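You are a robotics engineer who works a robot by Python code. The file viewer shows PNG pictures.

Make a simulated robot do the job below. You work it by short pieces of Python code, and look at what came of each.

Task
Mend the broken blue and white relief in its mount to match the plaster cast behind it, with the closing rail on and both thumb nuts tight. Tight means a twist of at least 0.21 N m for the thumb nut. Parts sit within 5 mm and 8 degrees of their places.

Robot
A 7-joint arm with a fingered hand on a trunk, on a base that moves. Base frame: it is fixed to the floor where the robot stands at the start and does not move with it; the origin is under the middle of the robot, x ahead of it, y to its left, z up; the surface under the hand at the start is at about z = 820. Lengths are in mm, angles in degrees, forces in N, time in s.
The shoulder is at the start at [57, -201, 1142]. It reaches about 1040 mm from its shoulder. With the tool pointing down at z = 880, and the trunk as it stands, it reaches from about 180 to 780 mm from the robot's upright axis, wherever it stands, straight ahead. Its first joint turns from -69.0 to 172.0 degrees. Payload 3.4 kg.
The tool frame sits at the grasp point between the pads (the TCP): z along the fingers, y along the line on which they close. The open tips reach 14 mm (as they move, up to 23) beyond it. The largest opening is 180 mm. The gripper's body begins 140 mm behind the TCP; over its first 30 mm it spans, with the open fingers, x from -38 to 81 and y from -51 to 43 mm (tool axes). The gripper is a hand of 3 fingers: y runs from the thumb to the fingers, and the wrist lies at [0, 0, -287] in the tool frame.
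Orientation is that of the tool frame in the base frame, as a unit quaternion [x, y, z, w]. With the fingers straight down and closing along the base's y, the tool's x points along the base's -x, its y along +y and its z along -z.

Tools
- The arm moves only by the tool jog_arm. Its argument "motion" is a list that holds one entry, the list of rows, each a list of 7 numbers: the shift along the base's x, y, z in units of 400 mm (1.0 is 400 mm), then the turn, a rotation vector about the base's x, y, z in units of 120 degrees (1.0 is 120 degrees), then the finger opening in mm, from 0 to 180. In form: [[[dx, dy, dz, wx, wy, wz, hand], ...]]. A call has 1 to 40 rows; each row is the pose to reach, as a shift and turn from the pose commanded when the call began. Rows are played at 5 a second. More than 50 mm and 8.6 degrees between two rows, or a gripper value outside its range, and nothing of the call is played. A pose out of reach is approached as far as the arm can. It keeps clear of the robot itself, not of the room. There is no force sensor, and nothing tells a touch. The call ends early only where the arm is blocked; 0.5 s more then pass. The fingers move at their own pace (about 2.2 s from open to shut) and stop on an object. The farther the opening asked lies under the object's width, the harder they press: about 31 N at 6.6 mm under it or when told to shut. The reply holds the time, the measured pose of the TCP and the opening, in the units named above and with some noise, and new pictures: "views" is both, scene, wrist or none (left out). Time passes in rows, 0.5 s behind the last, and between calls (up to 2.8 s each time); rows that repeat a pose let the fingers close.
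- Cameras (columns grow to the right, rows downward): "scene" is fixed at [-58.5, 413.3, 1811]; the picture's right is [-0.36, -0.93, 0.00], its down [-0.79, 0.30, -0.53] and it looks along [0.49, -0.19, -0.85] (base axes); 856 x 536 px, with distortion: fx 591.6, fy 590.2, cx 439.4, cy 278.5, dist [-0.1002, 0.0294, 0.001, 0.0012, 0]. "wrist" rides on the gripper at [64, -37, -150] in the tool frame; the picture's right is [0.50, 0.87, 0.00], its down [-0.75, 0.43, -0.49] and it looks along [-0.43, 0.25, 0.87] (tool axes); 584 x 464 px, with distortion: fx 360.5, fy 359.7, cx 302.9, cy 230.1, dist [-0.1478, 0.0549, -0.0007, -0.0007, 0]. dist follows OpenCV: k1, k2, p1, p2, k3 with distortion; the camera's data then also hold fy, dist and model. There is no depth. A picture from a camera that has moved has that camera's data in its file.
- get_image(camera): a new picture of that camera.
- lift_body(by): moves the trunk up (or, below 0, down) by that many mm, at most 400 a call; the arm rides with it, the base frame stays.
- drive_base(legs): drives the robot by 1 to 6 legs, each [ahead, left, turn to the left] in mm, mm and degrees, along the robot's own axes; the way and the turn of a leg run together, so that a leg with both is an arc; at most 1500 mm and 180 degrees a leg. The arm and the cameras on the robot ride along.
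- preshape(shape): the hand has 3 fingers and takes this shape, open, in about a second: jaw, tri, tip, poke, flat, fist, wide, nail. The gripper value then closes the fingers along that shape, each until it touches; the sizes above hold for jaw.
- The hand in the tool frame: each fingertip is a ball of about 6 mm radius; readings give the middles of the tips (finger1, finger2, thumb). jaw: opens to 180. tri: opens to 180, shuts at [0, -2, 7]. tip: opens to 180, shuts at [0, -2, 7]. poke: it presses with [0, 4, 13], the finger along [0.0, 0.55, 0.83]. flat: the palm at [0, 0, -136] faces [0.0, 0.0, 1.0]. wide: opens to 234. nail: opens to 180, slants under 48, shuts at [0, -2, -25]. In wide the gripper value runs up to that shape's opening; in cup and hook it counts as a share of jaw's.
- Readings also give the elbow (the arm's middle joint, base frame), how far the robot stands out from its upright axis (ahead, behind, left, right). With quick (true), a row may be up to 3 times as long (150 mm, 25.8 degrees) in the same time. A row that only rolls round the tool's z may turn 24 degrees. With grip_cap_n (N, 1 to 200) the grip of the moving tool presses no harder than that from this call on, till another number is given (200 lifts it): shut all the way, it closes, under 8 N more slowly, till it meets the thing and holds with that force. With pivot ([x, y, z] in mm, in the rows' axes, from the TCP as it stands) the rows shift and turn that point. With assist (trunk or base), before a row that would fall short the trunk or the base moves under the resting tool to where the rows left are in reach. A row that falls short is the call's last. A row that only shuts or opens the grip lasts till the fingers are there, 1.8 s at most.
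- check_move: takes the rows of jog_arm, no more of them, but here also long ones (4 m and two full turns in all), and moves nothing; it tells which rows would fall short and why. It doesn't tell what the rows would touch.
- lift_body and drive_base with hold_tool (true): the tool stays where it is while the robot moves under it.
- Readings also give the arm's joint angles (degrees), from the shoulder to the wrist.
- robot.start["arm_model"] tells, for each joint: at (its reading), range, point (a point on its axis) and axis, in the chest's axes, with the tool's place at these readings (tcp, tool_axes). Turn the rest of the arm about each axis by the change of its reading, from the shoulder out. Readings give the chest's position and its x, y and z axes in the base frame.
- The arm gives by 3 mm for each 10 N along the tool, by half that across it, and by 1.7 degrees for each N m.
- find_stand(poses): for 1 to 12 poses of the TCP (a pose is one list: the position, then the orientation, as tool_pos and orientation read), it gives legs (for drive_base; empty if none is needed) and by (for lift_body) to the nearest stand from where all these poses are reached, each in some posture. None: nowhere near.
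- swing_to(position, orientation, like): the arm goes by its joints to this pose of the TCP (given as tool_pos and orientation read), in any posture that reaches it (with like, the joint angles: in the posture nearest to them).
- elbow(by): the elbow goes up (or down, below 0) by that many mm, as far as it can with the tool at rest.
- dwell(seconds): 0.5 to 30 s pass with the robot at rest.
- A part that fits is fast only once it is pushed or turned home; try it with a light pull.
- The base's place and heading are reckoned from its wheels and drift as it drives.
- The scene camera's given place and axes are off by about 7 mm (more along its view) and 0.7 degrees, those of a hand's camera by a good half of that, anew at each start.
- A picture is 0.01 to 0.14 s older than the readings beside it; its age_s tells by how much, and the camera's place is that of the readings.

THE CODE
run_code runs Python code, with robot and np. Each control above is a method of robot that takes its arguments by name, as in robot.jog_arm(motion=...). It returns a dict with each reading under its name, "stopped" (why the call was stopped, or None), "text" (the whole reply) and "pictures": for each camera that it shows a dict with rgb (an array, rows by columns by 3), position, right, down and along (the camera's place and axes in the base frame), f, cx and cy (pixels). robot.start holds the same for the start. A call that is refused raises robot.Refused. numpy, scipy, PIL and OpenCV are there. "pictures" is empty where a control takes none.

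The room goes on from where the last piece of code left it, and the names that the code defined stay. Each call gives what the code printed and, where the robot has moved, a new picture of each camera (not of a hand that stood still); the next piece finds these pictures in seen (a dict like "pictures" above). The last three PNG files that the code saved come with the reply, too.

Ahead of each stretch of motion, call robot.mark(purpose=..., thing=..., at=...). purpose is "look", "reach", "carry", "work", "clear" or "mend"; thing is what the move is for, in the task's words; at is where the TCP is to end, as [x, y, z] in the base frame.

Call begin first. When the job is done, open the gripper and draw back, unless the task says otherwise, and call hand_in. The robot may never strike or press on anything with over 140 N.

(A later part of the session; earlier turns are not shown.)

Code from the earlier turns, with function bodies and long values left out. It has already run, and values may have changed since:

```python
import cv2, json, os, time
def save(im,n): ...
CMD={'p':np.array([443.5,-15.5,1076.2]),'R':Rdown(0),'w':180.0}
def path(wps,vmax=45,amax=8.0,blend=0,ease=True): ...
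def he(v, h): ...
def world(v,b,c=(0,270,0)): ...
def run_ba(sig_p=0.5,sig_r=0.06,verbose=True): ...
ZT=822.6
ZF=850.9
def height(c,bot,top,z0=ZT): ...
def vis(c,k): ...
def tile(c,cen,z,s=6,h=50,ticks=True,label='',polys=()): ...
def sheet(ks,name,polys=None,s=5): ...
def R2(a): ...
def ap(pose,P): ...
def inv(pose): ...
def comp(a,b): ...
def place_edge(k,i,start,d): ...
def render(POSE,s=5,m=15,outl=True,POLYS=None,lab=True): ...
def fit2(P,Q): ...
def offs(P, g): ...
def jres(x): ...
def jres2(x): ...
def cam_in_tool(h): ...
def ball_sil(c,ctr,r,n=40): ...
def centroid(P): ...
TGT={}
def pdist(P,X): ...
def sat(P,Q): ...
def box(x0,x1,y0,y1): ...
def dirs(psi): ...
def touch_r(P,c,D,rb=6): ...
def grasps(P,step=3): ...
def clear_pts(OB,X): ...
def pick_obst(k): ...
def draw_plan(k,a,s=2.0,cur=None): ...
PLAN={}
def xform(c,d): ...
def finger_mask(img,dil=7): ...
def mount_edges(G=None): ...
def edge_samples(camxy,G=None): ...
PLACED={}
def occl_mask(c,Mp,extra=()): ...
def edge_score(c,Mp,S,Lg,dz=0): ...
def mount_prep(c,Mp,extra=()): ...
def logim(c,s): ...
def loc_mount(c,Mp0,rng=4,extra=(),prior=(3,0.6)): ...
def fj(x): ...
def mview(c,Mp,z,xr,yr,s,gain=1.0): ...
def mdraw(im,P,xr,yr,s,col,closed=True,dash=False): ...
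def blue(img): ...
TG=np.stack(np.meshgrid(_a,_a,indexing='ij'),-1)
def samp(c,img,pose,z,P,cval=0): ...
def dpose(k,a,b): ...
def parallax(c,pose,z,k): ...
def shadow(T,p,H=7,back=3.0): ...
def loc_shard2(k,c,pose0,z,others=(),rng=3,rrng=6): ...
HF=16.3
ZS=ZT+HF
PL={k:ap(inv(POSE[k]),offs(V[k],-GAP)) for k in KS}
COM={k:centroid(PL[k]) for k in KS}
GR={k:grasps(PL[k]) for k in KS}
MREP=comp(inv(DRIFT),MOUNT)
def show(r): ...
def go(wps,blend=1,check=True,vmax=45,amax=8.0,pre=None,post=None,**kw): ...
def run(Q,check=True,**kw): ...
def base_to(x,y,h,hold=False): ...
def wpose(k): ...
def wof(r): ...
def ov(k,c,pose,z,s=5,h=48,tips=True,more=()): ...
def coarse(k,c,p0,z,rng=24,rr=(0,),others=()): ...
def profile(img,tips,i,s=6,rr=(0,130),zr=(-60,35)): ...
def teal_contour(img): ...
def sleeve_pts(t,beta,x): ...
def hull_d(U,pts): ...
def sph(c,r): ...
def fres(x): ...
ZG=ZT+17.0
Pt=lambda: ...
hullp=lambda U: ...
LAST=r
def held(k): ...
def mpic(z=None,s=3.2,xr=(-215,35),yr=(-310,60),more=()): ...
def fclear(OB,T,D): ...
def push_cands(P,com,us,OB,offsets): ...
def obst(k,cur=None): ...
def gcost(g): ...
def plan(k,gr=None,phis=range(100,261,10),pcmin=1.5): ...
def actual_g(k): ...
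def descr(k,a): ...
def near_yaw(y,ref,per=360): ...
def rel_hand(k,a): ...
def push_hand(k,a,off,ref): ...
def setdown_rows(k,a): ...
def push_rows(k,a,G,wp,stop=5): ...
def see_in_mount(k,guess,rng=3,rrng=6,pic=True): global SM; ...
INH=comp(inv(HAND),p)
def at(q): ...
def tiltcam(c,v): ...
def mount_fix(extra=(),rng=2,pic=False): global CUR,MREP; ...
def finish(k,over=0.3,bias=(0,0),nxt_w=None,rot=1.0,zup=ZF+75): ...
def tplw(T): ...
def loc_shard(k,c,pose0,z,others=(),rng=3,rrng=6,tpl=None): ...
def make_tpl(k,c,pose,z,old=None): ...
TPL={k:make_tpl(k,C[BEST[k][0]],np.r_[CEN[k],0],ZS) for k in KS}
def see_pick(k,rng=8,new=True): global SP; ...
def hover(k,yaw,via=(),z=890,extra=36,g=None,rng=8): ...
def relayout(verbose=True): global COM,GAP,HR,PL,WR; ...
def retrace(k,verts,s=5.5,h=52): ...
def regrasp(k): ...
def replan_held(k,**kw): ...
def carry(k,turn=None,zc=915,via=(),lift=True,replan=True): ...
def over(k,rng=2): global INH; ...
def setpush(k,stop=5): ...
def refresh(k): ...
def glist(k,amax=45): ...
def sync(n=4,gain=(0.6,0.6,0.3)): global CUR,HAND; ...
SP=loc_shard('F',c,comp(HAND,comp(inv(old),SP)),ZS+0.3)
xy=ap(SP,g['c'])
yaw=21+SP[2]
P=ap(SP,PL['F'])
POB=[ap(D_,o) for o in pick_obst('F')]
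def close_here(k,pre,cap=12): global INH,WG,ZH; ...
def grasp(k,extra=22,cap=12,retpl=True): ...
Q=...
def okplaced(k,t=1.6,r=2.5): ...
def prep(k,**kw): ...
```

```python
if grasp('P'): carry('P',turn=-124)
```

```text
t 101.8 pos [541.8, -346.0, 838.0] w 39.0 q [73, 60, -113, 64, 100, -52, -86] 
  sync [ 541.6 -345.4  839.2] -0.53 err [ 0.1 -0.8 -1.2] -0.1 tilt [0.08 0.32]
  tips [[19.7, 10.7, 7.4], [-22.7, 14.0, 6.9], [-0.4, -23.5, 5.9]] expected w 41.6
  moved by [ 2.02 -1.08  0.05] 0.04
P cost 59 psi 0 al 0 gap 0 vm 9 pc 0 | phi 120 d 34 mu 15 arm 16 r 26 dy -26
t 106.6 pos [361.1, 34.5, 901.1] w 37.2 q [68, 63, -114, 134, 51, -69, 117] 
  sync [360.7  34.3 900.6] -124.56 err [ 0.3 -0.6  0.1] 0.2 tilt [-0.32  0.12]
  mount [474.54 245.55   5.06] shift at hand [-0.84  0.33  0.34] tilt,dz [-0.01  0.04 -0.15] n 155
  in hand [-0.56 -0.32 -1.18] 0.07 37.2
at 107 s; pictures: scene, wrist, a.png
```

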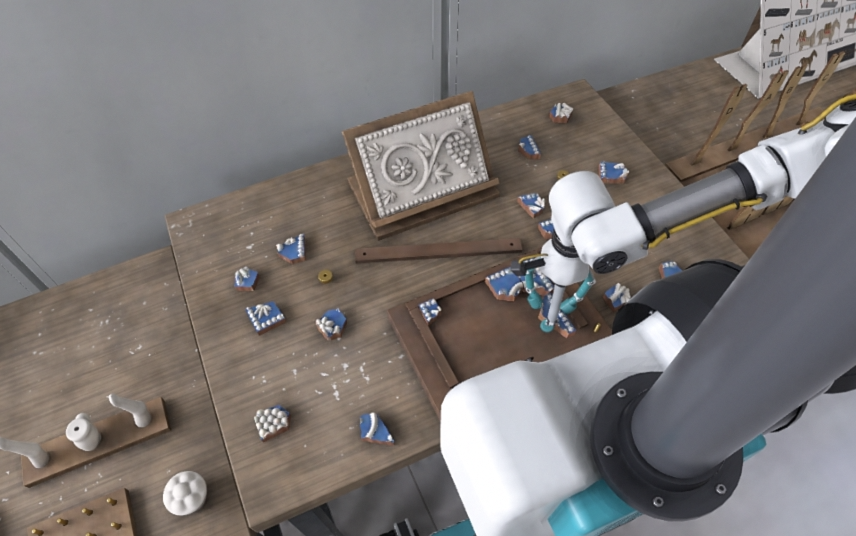

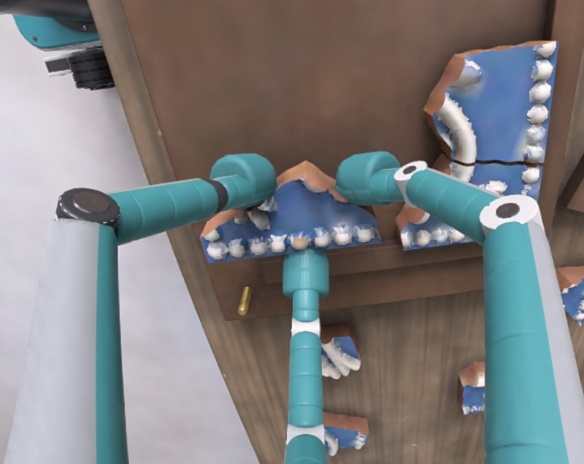

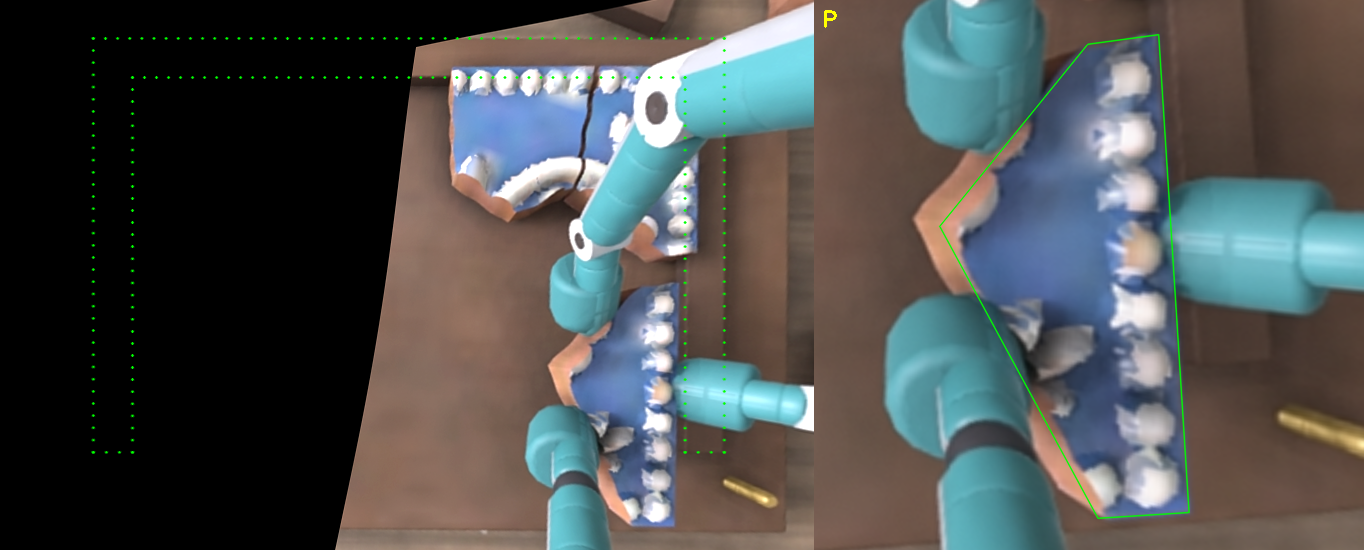

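```python
setpush('P')
```

```text
t 108.9 pos [361.2, 35.6, 867.8] w 51.7 q [66, 60, -116, 130, 47, -66, 117] 
t 112.5 pos [343.9, 35.2, 868.8] w 39.8 q [62, 62, -113, 133, 44, -67, 144] 
  sync [342.   34.3 868.4] -149.96 err [1.2 1.1 0.9] 0.3 tilt [-0.1   0.38]
  mount [474.23 245.55   4.77] shift at hand [-1.4   0.68 -0.3 ] tilt,dz [ 0.02  0.02 -0.17] n 98
   P vs guess [ 1.53 -2.7  -0.05] vs target [-0.97  1.63 -0.05] 0.05
at 112 s; pictures: scene, wrist, a.png
```

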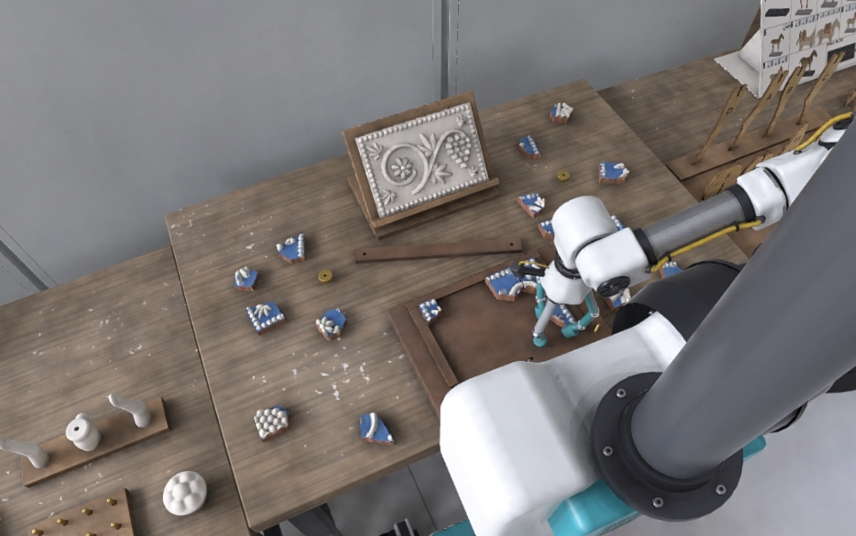

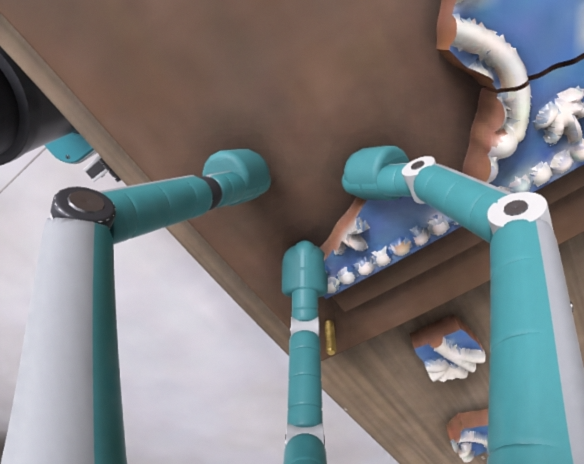

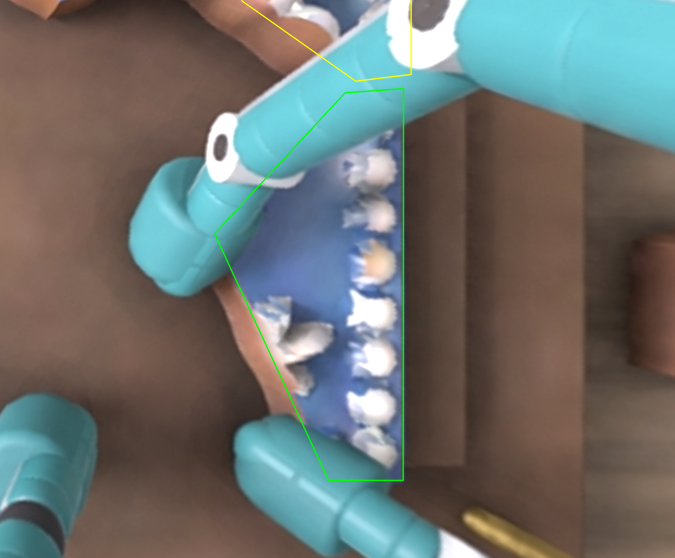

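```python
def visfrac(k,c,pose,z):
    T=TPL[k]; P=TG[(T['d']<0)][::9]; X=np.c_[ap(pose,P),np.full(len(P),z)]; d=X-c['position']
    if (d@c['along']).min()<0.5*np.linalg.norm(d,axis=1).max(): return 0,90
    return (samp(c,finger_mask(c['rgb'],4).astype(np.float32),pose,z,P,1)<0.1).mean(),np.degrees(np.arccos(-d.mean(0)[2]/np.linalg.norm(d.mean(0))))
def survey(skip='',fmin=0.6,amax=42,upd=False):
    out={}
    for j in PLACED:
        if j in skip: continue
        f,an=visfrac(j,CUR,comp(MREP,PLACED[j]),ZF+HF)
        if f<fmin or an>amax: continue
        oth=[ap(comp(MREP,p),PL[i]) for i,p in PLACED.items() if i!=j]+([ap(comp(MREP,SM),PL[skip])] if len(skip)==1 else [])
        p=comp(inv(MREP),loc_shard(j,CUR,comp(MREP,PLACED[j]),ZF+HF+0.3,oth,1.5,3))
        if loc_shard.rms<0.15: out[j]=p
    print('   others (moved | vs target):',{j:(dpose(j,p,PLACED[j]).round(1).tolist(),dpose(j,p,TGT[j]).round(1).tolist()) for j,p in out.items()})
    if upd: PLACED.update(out)
    return out
survey('P')
finish('P',over=0.2,bias=(1.2,-0.2),nxt_w=80); survey('P');
```

```text
others (moved | vs target): {}
t 115.0 pos [338.4, 38.3, 926.2] w 79.0 q [66, 65, -110, 140, 49, -74, 144] 
  sync [339.2  38.2 926.1] -149.93 err [-2.  -0.1  0.5] -0.0 tilt [ 0.19 -0.2 ]
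  mount [476.23 245.78   4.72] shift at hand [ 1.82  0.35 -0.05] tilt,dz [-0.    0.05 -0.09] n 125
   P vs guess [-0.36 -0.69  0.31] vs target [-0.36 -0.69  0.31] 0.07
   others (moved | vs target): {'I': ([-0.4, -0.4, -0.7], [0.1, -0.6, -0.6])}
at 115 s; pictures: scene, wrist, a.png
```

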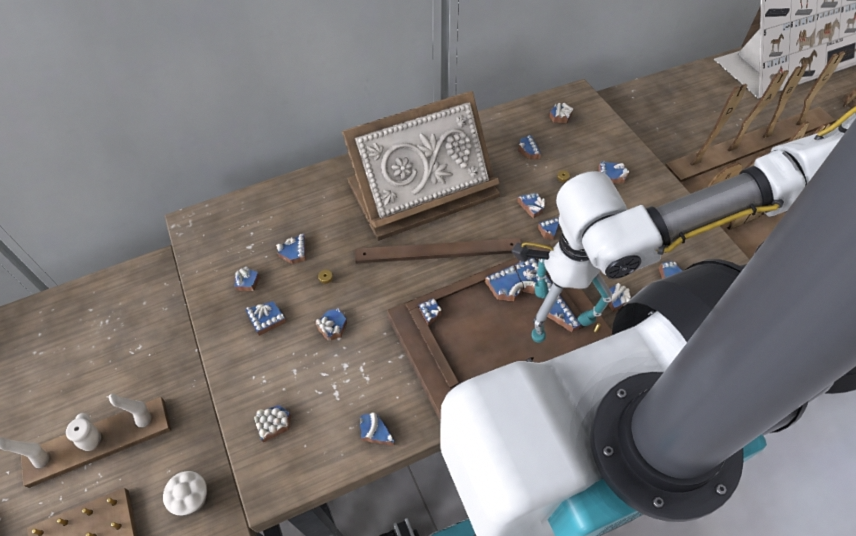

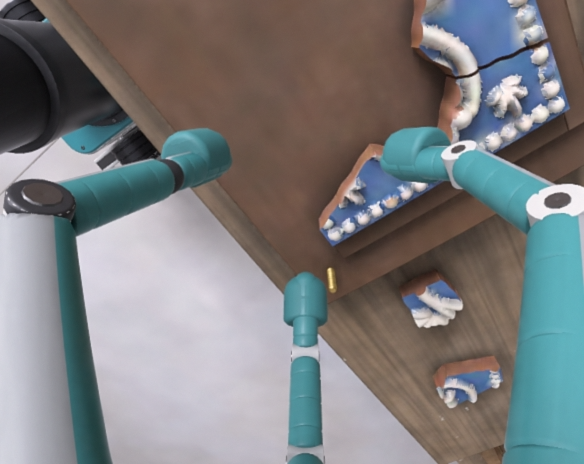

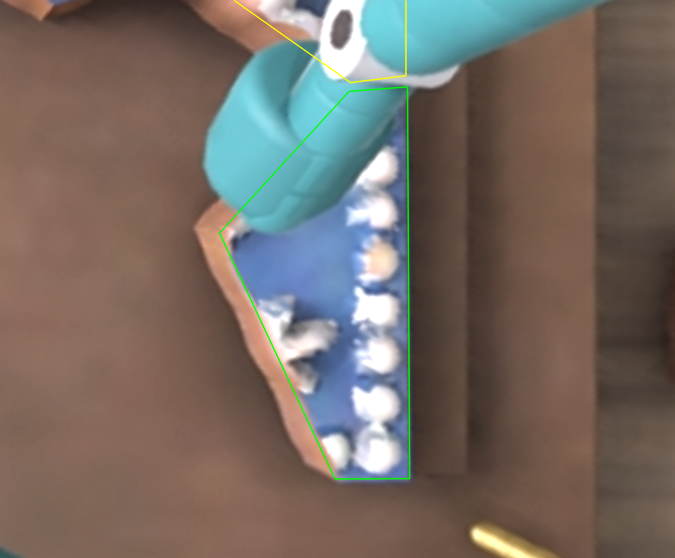

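```python
r=prep('G'); seenp=set()
for a in r:
    key=(a['g']['psi'],a['phi'])
    if key not in seenp and len(seenp)<6: seenp.add(key); descr('G',a)
save(draw_plan('G',PLAN['G']),'b.png')
hover('G',near_yaw(PLAN['G']['g']['psi'],-100,120));
```

```text
G cost 79 psi 24 al 15 gap 146 vm 6 pc 109 | phi 130 d 36 mu 13 arm 11 r 14 dy -57
G cost 79 psi 24 al 15 gap 146 vm 6 pc 109 | phi 130 d 36 mu 13 arm 11 r 14 dy -57
G cost 80 psi 21 al 18 gap 146 vm 7 pc 106 | phi 130 d 36 mu 13 arm 11 r 14 dy -54
G cost 82 psi 27 al 14 gap 146 vm 4 pc 112 | phi 130 d 36 mu 13 arm 11 r 14 dy -60
G cost 88 psi 18 al 21 gap 146 vm 5 pc 103 | phi 130 d 34 mu 13 arm 11 r 14 dy -51
G cost 95 psi 24 al 15 gap 146 vm 6 pc 109 | phi 120 d 38 mu 24 arm 8 r 14 dy -57
G cost 96 psi 21 al 18 gap 146 vm 7 pc 106 | phi 120 d 38 mu 24 arm 8 r 14 dy -54
t 118.8 pos [369.1, 553.5, 889.4] w 89.6 q [66, -16, -108, 82, 68, -77, 112] 
  sync [368.3 553.6 889.9] -96.38 err [-1.1 -0.6 -0.4] -0.3 tilt [0.02 0.14]
  shard off by [-1.1   1.29  0.16] 0.05
at 119 s; pictures: scene, wrist, b.png, a.png
```

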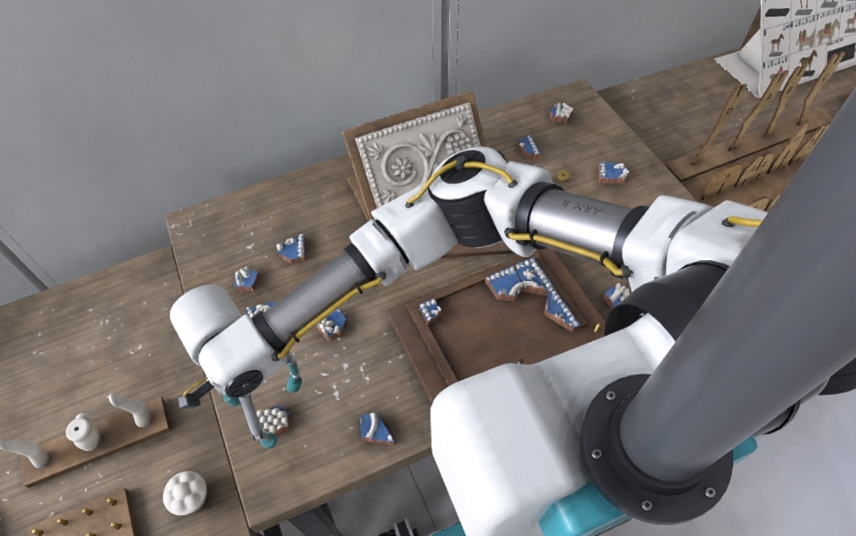

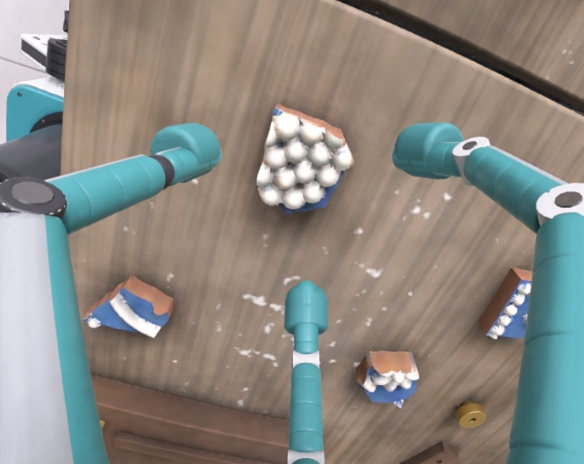

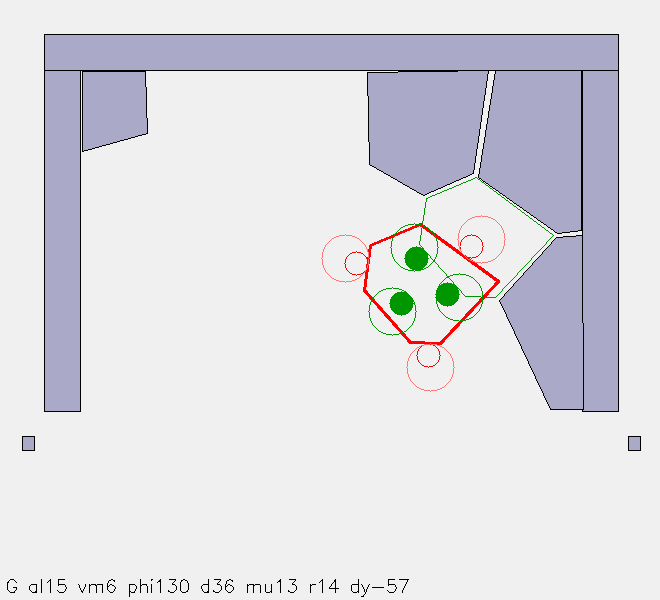

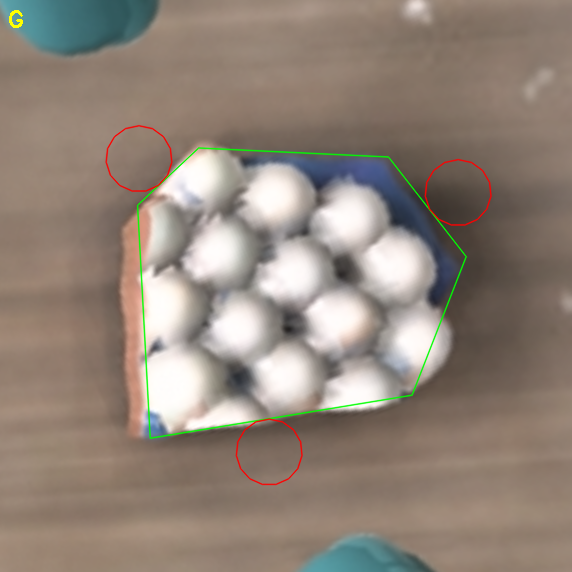

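```python
SP=SP+[0,0.5,0]
if grasp('G'): os.replace('a.png','b.png'); carry('G',turn=139)
```

```text
t 121.8 pos [370.1, 555.2, 838.7] w 50.8 q [61, -18, -111, 74, 65, -73, 108] 
  sync [368.9 555.6 839.3] -96.07 err [ 1.8 -0.3 -1.1] -0.0 tilt [0.01 0.16]
  tips [[26.1, 15.8, 6.8], [-27.3, 16.4, 6.9], [-0.1, -31.4, 7.2]] expected w 55.4
  moved by [ 1.37 -1.15 -1.38] 0.03
G cost 71 psi -95 al 0 gap 0 vm 9 pc 0 | phi 130 d 36 mu 13 arm 11 r 14 dy -58
t 127.2 pos [381.4, 67.1, 900.1] w 50.7 q [78, 54, -124, 132, 53, -65, -45] 
  sync [381.3  67.2 900.7] 44.11 err [0.3 0.  0.3] -0.1 tilt [ 0.24 -0.06]
  mount [476.2  244.53   4.63] shift at hand [-0.3  -1.1  -0.09] tilt,dz [0.02 0.03 0.21] n 407
  in hand [-0.13 -0.01 -0.33] 0.03 50.7
at 127 s; pictures: scene, wrist, b.png, a.png
```

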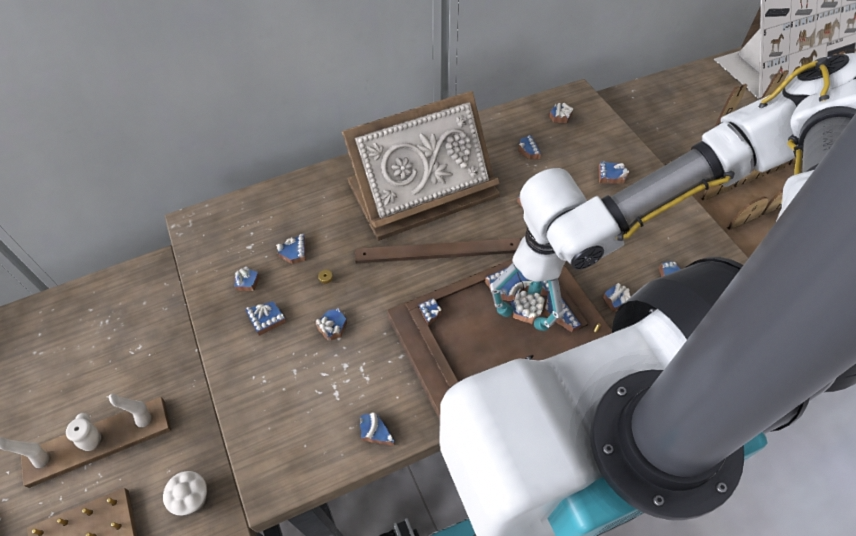

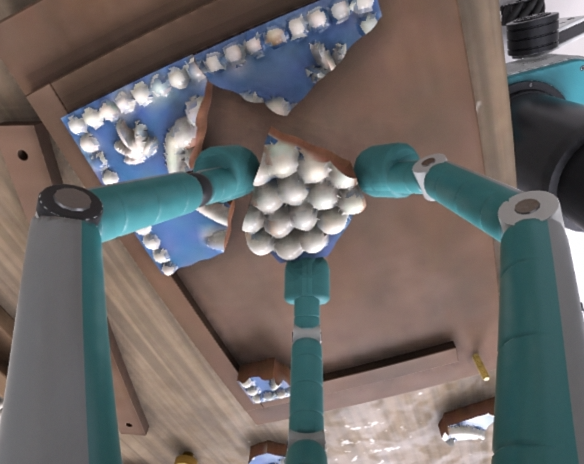

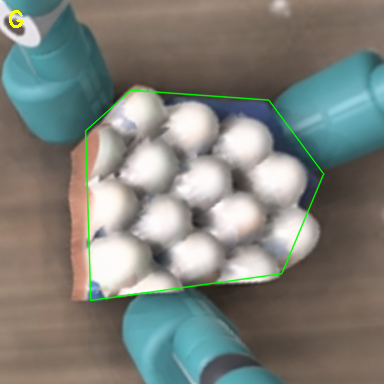

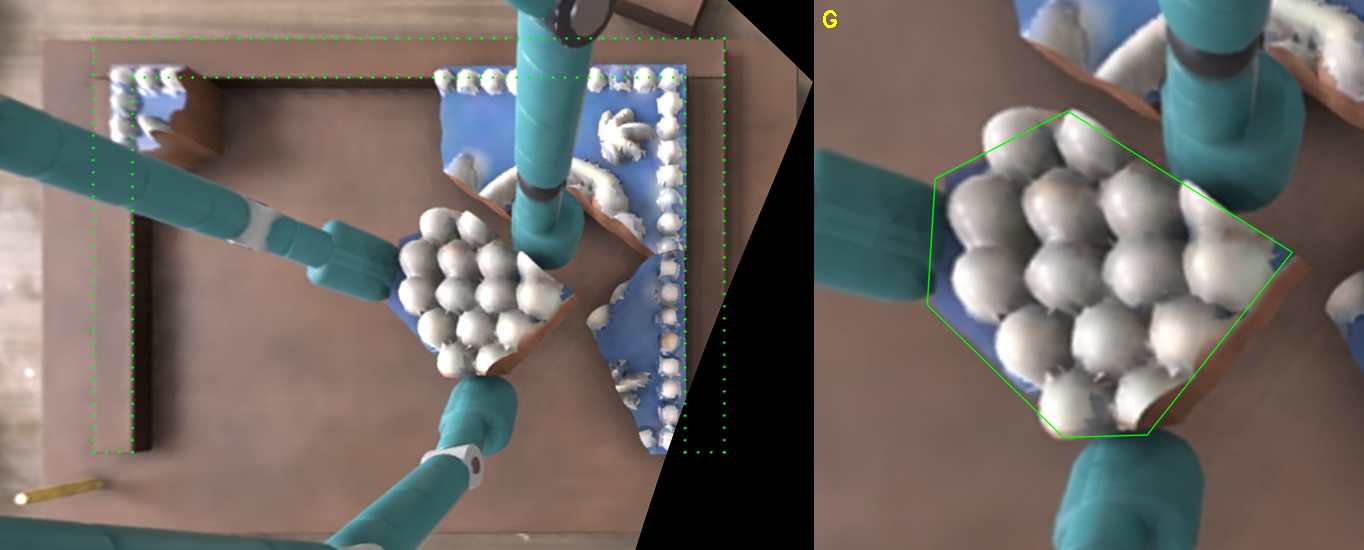

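```python
def plan2(k,gr,phis=range(100,261,5),d1s=(0,12,24,36),bend=(-30,-20,-10,10,20,30),ms=3.5,mf=2.0,top=12,xmin=-199):
    T=TGT[k]; P=ap(T,PL[k]); com=ap(T,COM[k]); OB=obst(k); c0=np.array([sat(P,o) for o in OB]); near=[o for o in OB if sat(P,o)<90]; cand=[]
    cl=lambda w:min(sat(P+w,o) for o in near); lim=min(c0.min(),0.3)-0.01
    for phi in phis:
        e=R2(phi)[:,0]
        if min(cl(e*d) for d in (3,8,12))<lim: continue
        c10=cl(e*10)
        for d1 in d1s:
            if d1 and min(cl(e*d) for d in np.arange(12,d1+1,6))<lim: continue
            for b in (bend if d1 else (0,)):
                e2=R2(phi+b)[:,0]; ds=np.arange(4,80,2); cs=[]
                for d in ds:
                    cs.append(cl(e*d1+e2*d))
                    if cs[-1]<lim: break
                cs=np.array(cs)
                for g in gr:
                    D=dirs(g['psi']+T[2]); ctr=ap(T,g['c']); X=np.concatenate([ctr+D*g.get('rmin',g['r']),ctr+D*(g['r']+3.5)]); DD=np.tile(D,(2,1))
                    for i,d in enumerate(ds[:len(cs)]):
                        w=e*d1+e2*d
                        if cs[i]>ms and (com+w)[0]>xmin and fclear(OB,X+w,DD)>mf:
                            mid=min([c10]+[c for c,dd in zip(cs[:i],ds[:i]) if d1+dd>=10])
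                            cand.append(dict(pre=gcost(g)+(d1+d)*0.6+max(0,3-mid)*4+abs(b)*0.3+(3 if d1 else 0),g=g,phi=phi,d=int(d1+d),way=[w]+([e*d1] if d1 else []),us=[-e]+([-e2] if d1 else []),mid=mid)); break
    cand.sort(key=lambda a:a['pre']); res=[]
    for a in cand[:top]:
        W_=a['way']; offs_=[W_[0]*1.15,W_[0],W_[0]*0.75,W_[-1]*0.5,W_[-1]*0.25,W_[-1],np.zeros(2)]
        for p in push_cands(P,com,a['us'],OB,offs_)[:8]:
            dy=(p['m']-90-a['g']['psi']-T[2]+60)%120-60; res.append(dict(a,p=p,dy=dy,cost=a['pre']+p['cost']+abs(dy)*0.12))
    res.sort(key=lambda a:a['cost']); return res
def draw_plan(k,a,s=2.0):
    im=np.full((int(280*s),int(330*s),3),240,np.uint8); f=lambda X:np.round((np.array([25,40])-np.asarray(X))[...,::-1]*s).astype(np.int32)
    for o in obst(k): cv2.fillPoly(im,[f(o)],(170,170,200)); cv2.polylines(im,[f(o)],True,(0,0,0),1)
    T=TGT[k]; P=ap(T,PL[k]); w=a['way'][0]; g=a['g']; p=a['p']
    cv2.polylines(im,[f(P)],True,(0,150,0),1); cv2.polylines(im,[f(P+w)],True,(255,0,0),2); cv2.polylines(im,[f(ap(T,COM[k])+np.array(a['way']+[np.zeros(2)]))],False,(0,0,255),2)
    for D in dirs(g['psi']+T[2]):
        c=ap(T,g['c'])+w; cv2.circle(im,tuple(f(c+D*g['r'])),int(6*s),(255,0,0),1); cv2.circle(im,tuple(f(c+D*(g['r']+12))),int(12*s),(255,120,120),1)
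    for D in dirs(p['m']-90):
        cv2.circle(im,tuple(f(p['c']+D*p['r'])),int(6*s),(0,150,0),-1); cv2.circle(im,tuple(f(p['c']+D*(p['r']+10))),int(12*s),(0,150,0),1)
    return im
survey(upd=True,fmin=0.55)
t0=time.time(); r=plan2('G',[actual_g('G')]); print(time.time()-t0)
for a in r[:1]: descr('G',a); print(a['way'],a['mid'])
save(draw_plan('G',r[0]),'a.png')
```

```text
others (moved | vs target): {'I': ([-0.0, -0.4, -0.2], [0.5, -0.6, -0.2]), 'P': ([0.8, 0.6, -0.1], [0.4, -0.1, 0.2])}
2.570009708404541
G cost 74 psi -94 al 0 gap 0 vm 9 pc 0 | phi 130 d 36 mu 13 arm 11 r 14 dy -58
[array([-23.14035395,  27.57759995])] 2.2909627106032815
at 127 s; pictures: a.png
```

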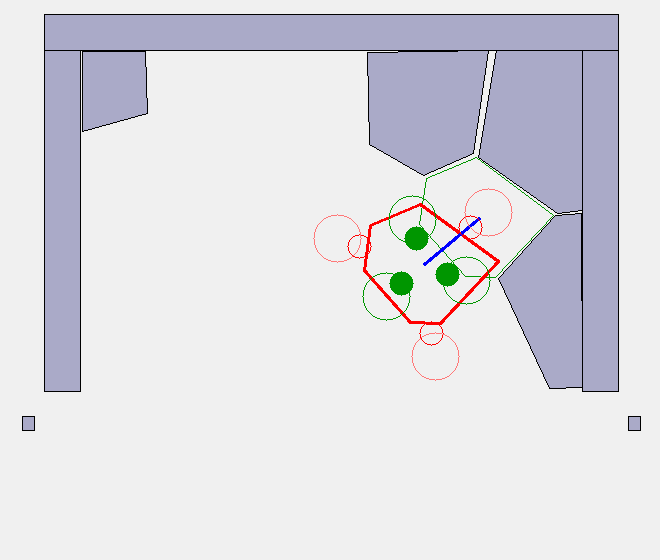

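```python
PLAN['G']=r[0]; PLAN['G']['dy']+=120
setpush('G'); survey('G');
```

```text
t 129.6 pos [380.5, 67.3, 868.2] w 59.0 q [74, 53, -124, 128, 50, -62, -45] 
t 134.0 pos [379.4, 69.5, 868.6] w 15.3 q [75, 52, -125, 128, 50, -62, -106] 
  sync [379.2  69.5 868.3] 106.1 err [-0.3  0.7  0.7] 0.1 tilt [-0.27  0.18]
  mount [476.67 244.87   4.48] shift at hand [ 0.    0.59 -0.15] tilt,dz [ 0.02 -0.07 -0.17] n 304
   G vs guess [ 1.38 -1.08  3.34] vs target [-1.83  2.75  3.34] 0.07
   others (moved | vs target): {'F': ([0.1, -0.3, -0.1], [0.2, 1.1, 0.8]), 'P': ([0.0, 0.0, 0.3], [0.5, -0.1, 0.6])}
at 134 s; pictures: scene, wrist, a.png
```

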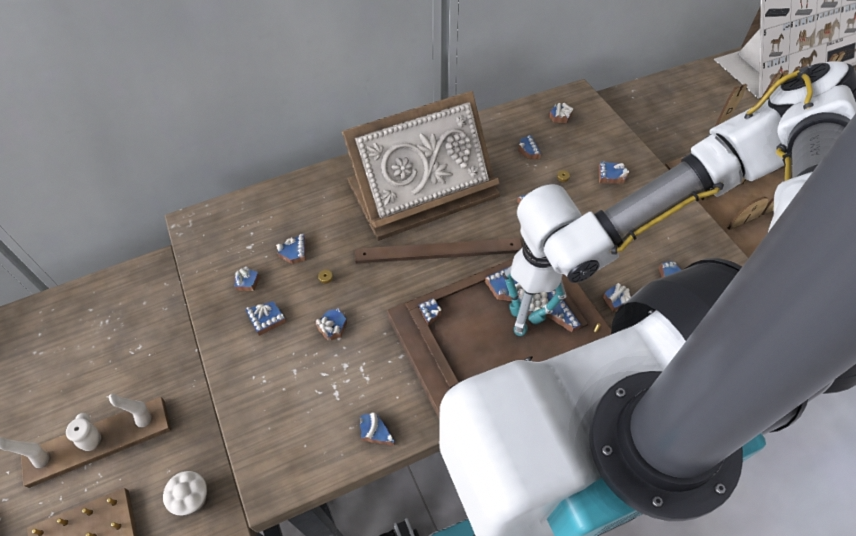

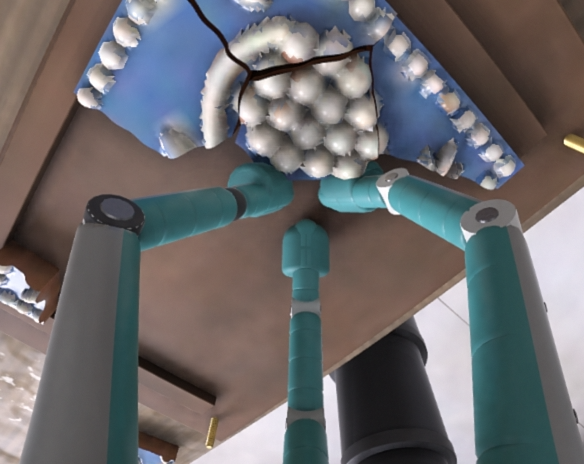

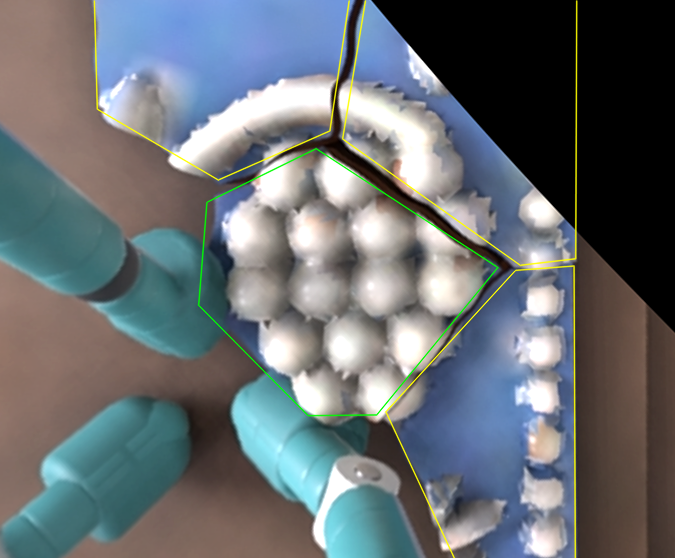

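```python
refresh('M'); gM=[g for g in GR['M'] if g['psi']==60]; r=plan2('M',gM); PLAN['M']=r[0]; descr('M',r[0])
finish('G',over=0.0,rot=0.4,nxt_w=50); survey('G',upd=True); os.replace('a.png','b.png')
if okplaced('G',r=4): hover('M',60,extra=14)
```

```text
M cost 93 psi 60 al 29 gap 137 vm 14 pc 0 | phi 225 d 42 mu 15 arm 11 r 13 dy 18
t 136.5 pos [378.4, 73.8, 926.2] w 48.9 q [81, 55, -123, 135, 55, -67, -105] 
  sync [377.4  73.3 926.1] 104.78 err [0.7 1.2 0.6] 0.0 tilt [0.02 0.13]
  mount [475.61 245.1    4.61] shift at hand [-0.68  0.01  0.13] tilt,dz [ 0.15 -0.04  0.26] n 423
   G vs guess [0.52 0.5  1.68] vs target [0.52 0.5  1.68] 0.06
   others (moved | vs target): {'F': ([0.3, -0.1, 0.0], [0.5, 1.3, 0.9]), 'P': ([0.3, -0.0, 0.2], [0.7, -0.2, 0.5])}
t 138.4 pos [572.7, -87.4, 889.8] w 49.1 q [82, 53, -116, 95, 81, -58, -103] 
  sync [572.9 -87.3 890. ] 59.66 err [-1.1 -0.4  0. ] -0.0 tilt [0.04 0.25]
  shard off by [ 1.37  0.7  -0.24] 0.05
at 138 s; pictures: scene, wrist, b.png, a.png
```

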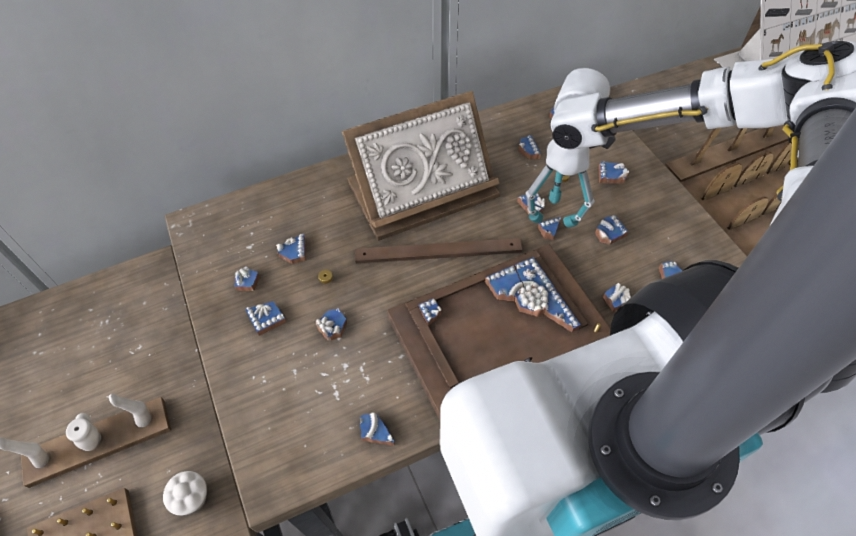

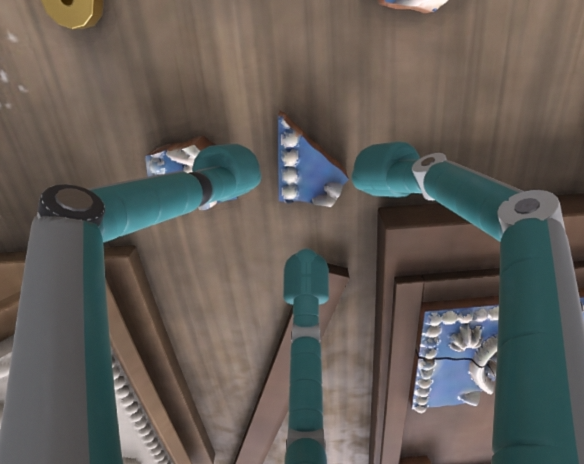

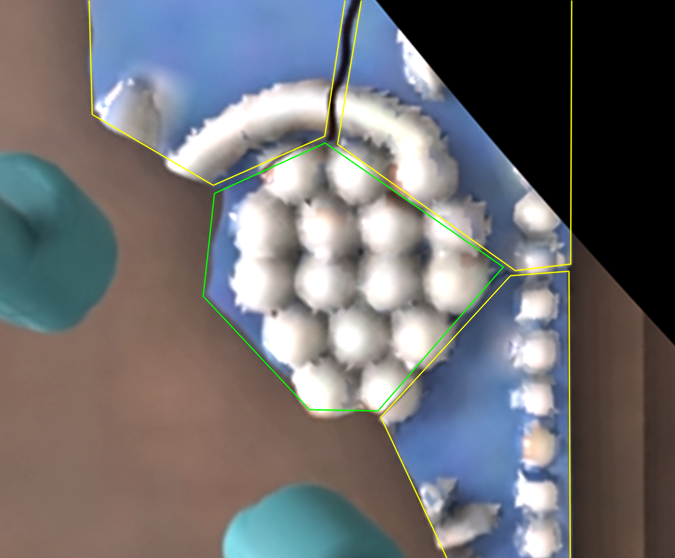

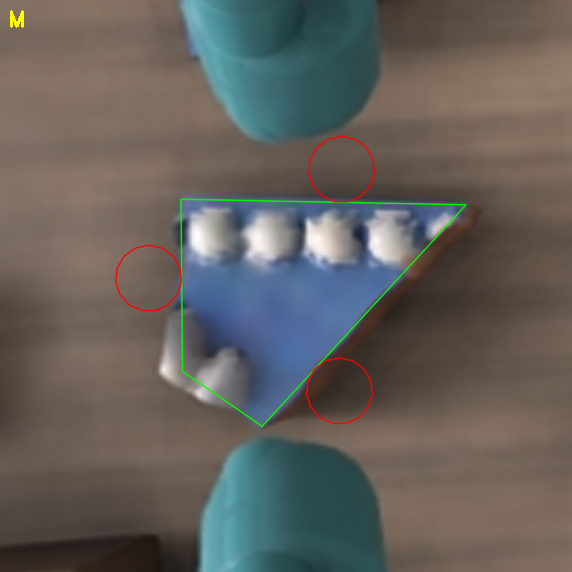

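```python
def replan_held(k,**kw):
    g=actual_g(k); r=plan2(k,[g],**kw)
    if not r: raise RuntimeError('no plan')
    PLAN[k]=r[0]; descr(k,r[0]); print('   way',np.round(r[0]['way']).tolist()); return r[0]
if grasp('M',extra=13): os.replace('a.png','b.png'); carry('M')
```

```text
t 141.1 pos [575.7, -86.8, 837.8] w 29.4 q [76, 50, -116, 89, 79, -54, -104] 
  sync [575.  -86.9 839.2] 59.56 err [ 0.2 -1.1 -1.3] 0.2 tilt [0.08 0.15]
  tips [[19.9, 11.1, 7.5], [-17.9, 9.2, 6.6], [-0.5, -19.8, 6.5]] expected w 34.5
  moved by [-0.87 -1.64 -5.1 ] 0.03
M cost 70 psi 65 al 0 gap 0 vm 9 pc 0 | phi 220 d 42 mu 19 arm 11 r 13 dy 13
   way [[-32.0, -27.0]]
t 144.4 pos [434.5, 165.2, 898.9] w 30.3 q [77, 38, -117, 121, 62, -67, -68] 
  sync [435.2 165.3 900.2] 70.16 err [-0.8  0.1 -1.1] -0.4 tilt [-0.16  0.07]
  mount [476.53 245.51   4.7 ] shift at hand [1.05 0.34 0.09] tilt,dz [ 0.05 -0.05 -0.3 ] n 282
  in hand [-1.06 -0.01  0.7 ] 0.06 30.3
at 144 s; pictures: scene, wrist, b.png, a.png
```

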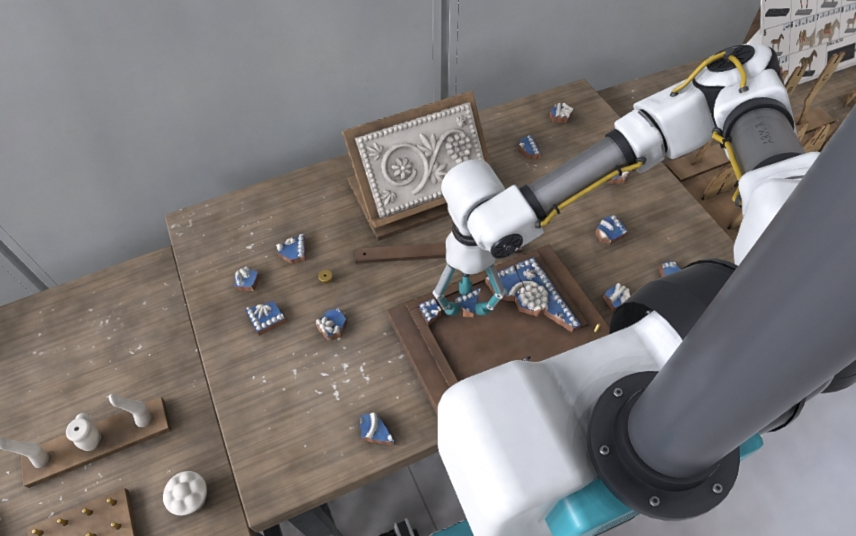

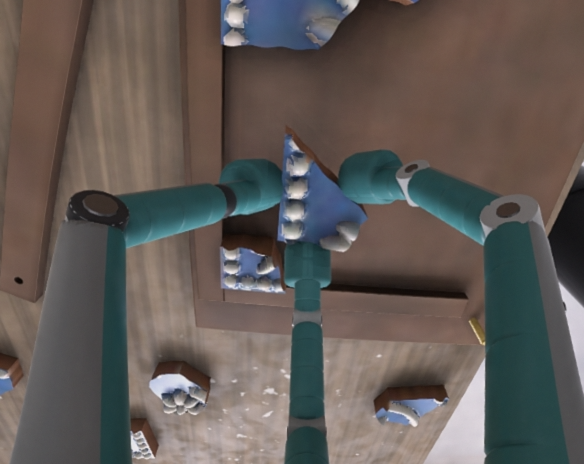

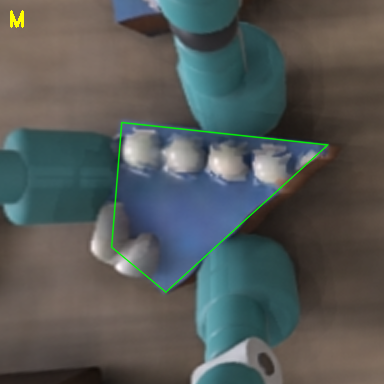

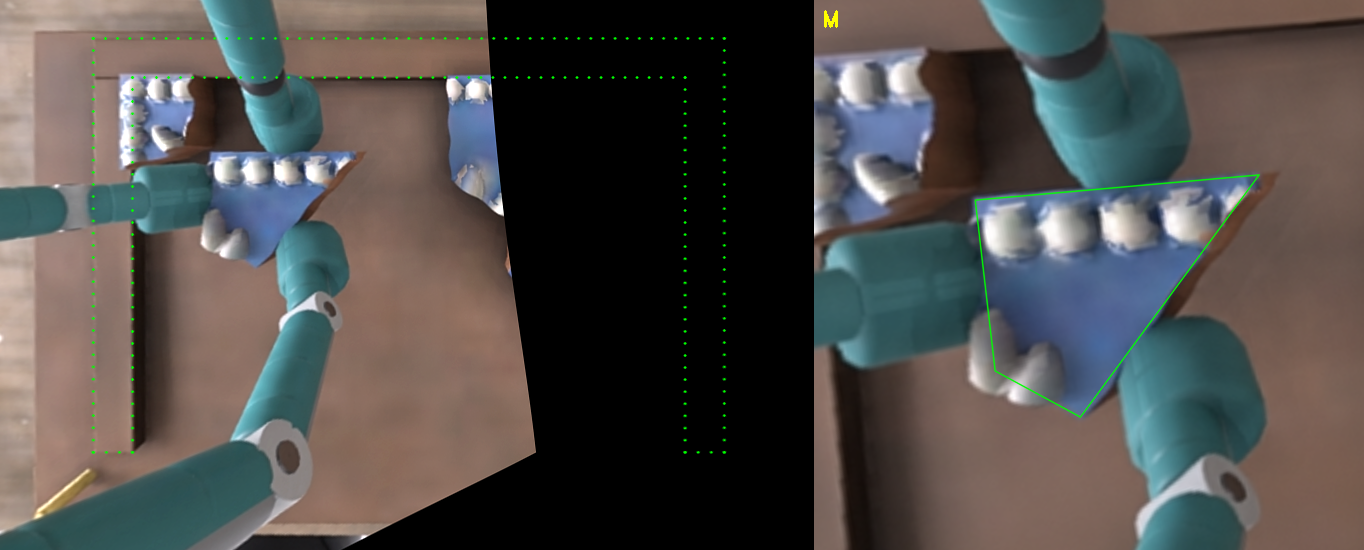

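```python
setpush('M'); survey('M');
```

```text
t 146.7 pos [437.7, 166.9, 867.8] w 43.0 q [74, 37, -118, 117, 59, -65, -68] 
t 150.2 pos [445.0, 169.0, 868.3] w 13.2 q [76, 36, -120, 117, 60, -63, -81] 
  sync [444.7 168.3 868.1] 83.23 err [ 0.9  0.4 -0.1] 0.1 tilt [0.09 0.05]
  mount [476.63 246.07   4.59] shift at hand [-0.04  0.62 -0.11] tilt,dz [ 0.07 -0.09 -0.16] n 252
   M vs guess [ 2.84  2.56 -2.67] vs target [-0.99 -0.65 -2.67] 0.05
   others (moved | vs target): {}
at 150 s; pictures: scene, wrist, a.png
```

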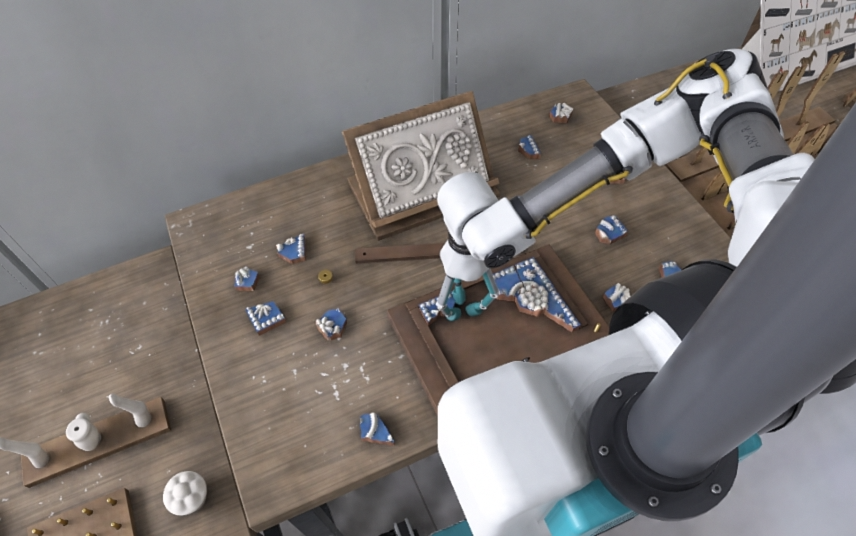

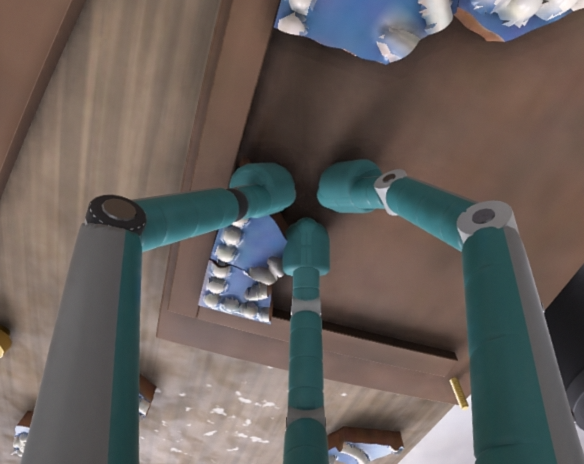

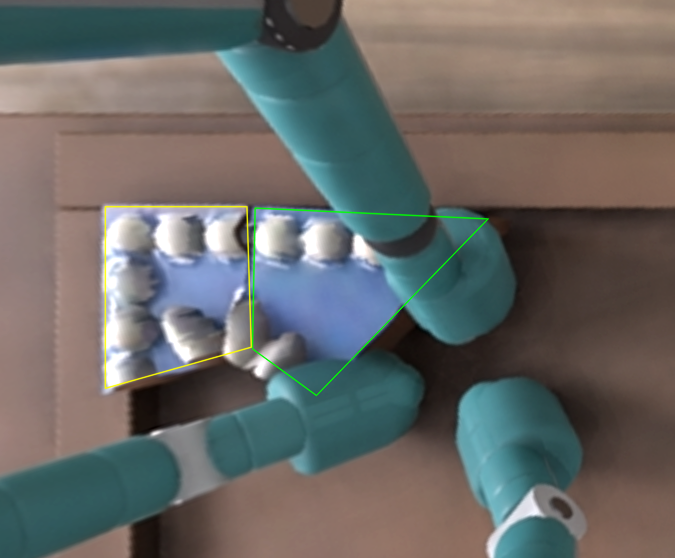

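```python
finish('M',over=0.3,nxt_w=90); survey('M');
prep('N'); prep('J')
```

```text
t 152.7 pos [442.2, 162.7, 924.8] w 66.7 q [82, 39, -118, 123, 65, -67, -84] 
  sync [442.3 162.7 925.7] 85.84 err [ 0.6 -1.3 -0.7] -0.1 tilt [0.07 0.12]
  mount [476.26 245.51   4.65] shift at hand [-0.3  -0.59  0.06] tilt,dz [ 0.06 -0.03 -0.11] n 268
   M vs guess [0.13 0.55 0.43] vs target [0.13 0.55 0.43] 0.05
   others (moved | vs target): {'A': ([-0.2, 0.7, -0.2], [0.0, 0.2, -0.2])}
N cost 83 psi 9 al 24 gap 152 vm 4 pc 54 | phi 150 d 34 mu 9 arm 16 r 27 dy 52
J cost 62 psi 69 al 9 gap 126 vm 9 pc 59 | phi 150 d 42 mu 12 arm 15 r 23 dy 3
at 153 s; pictures: scene, wrist, a.png
```

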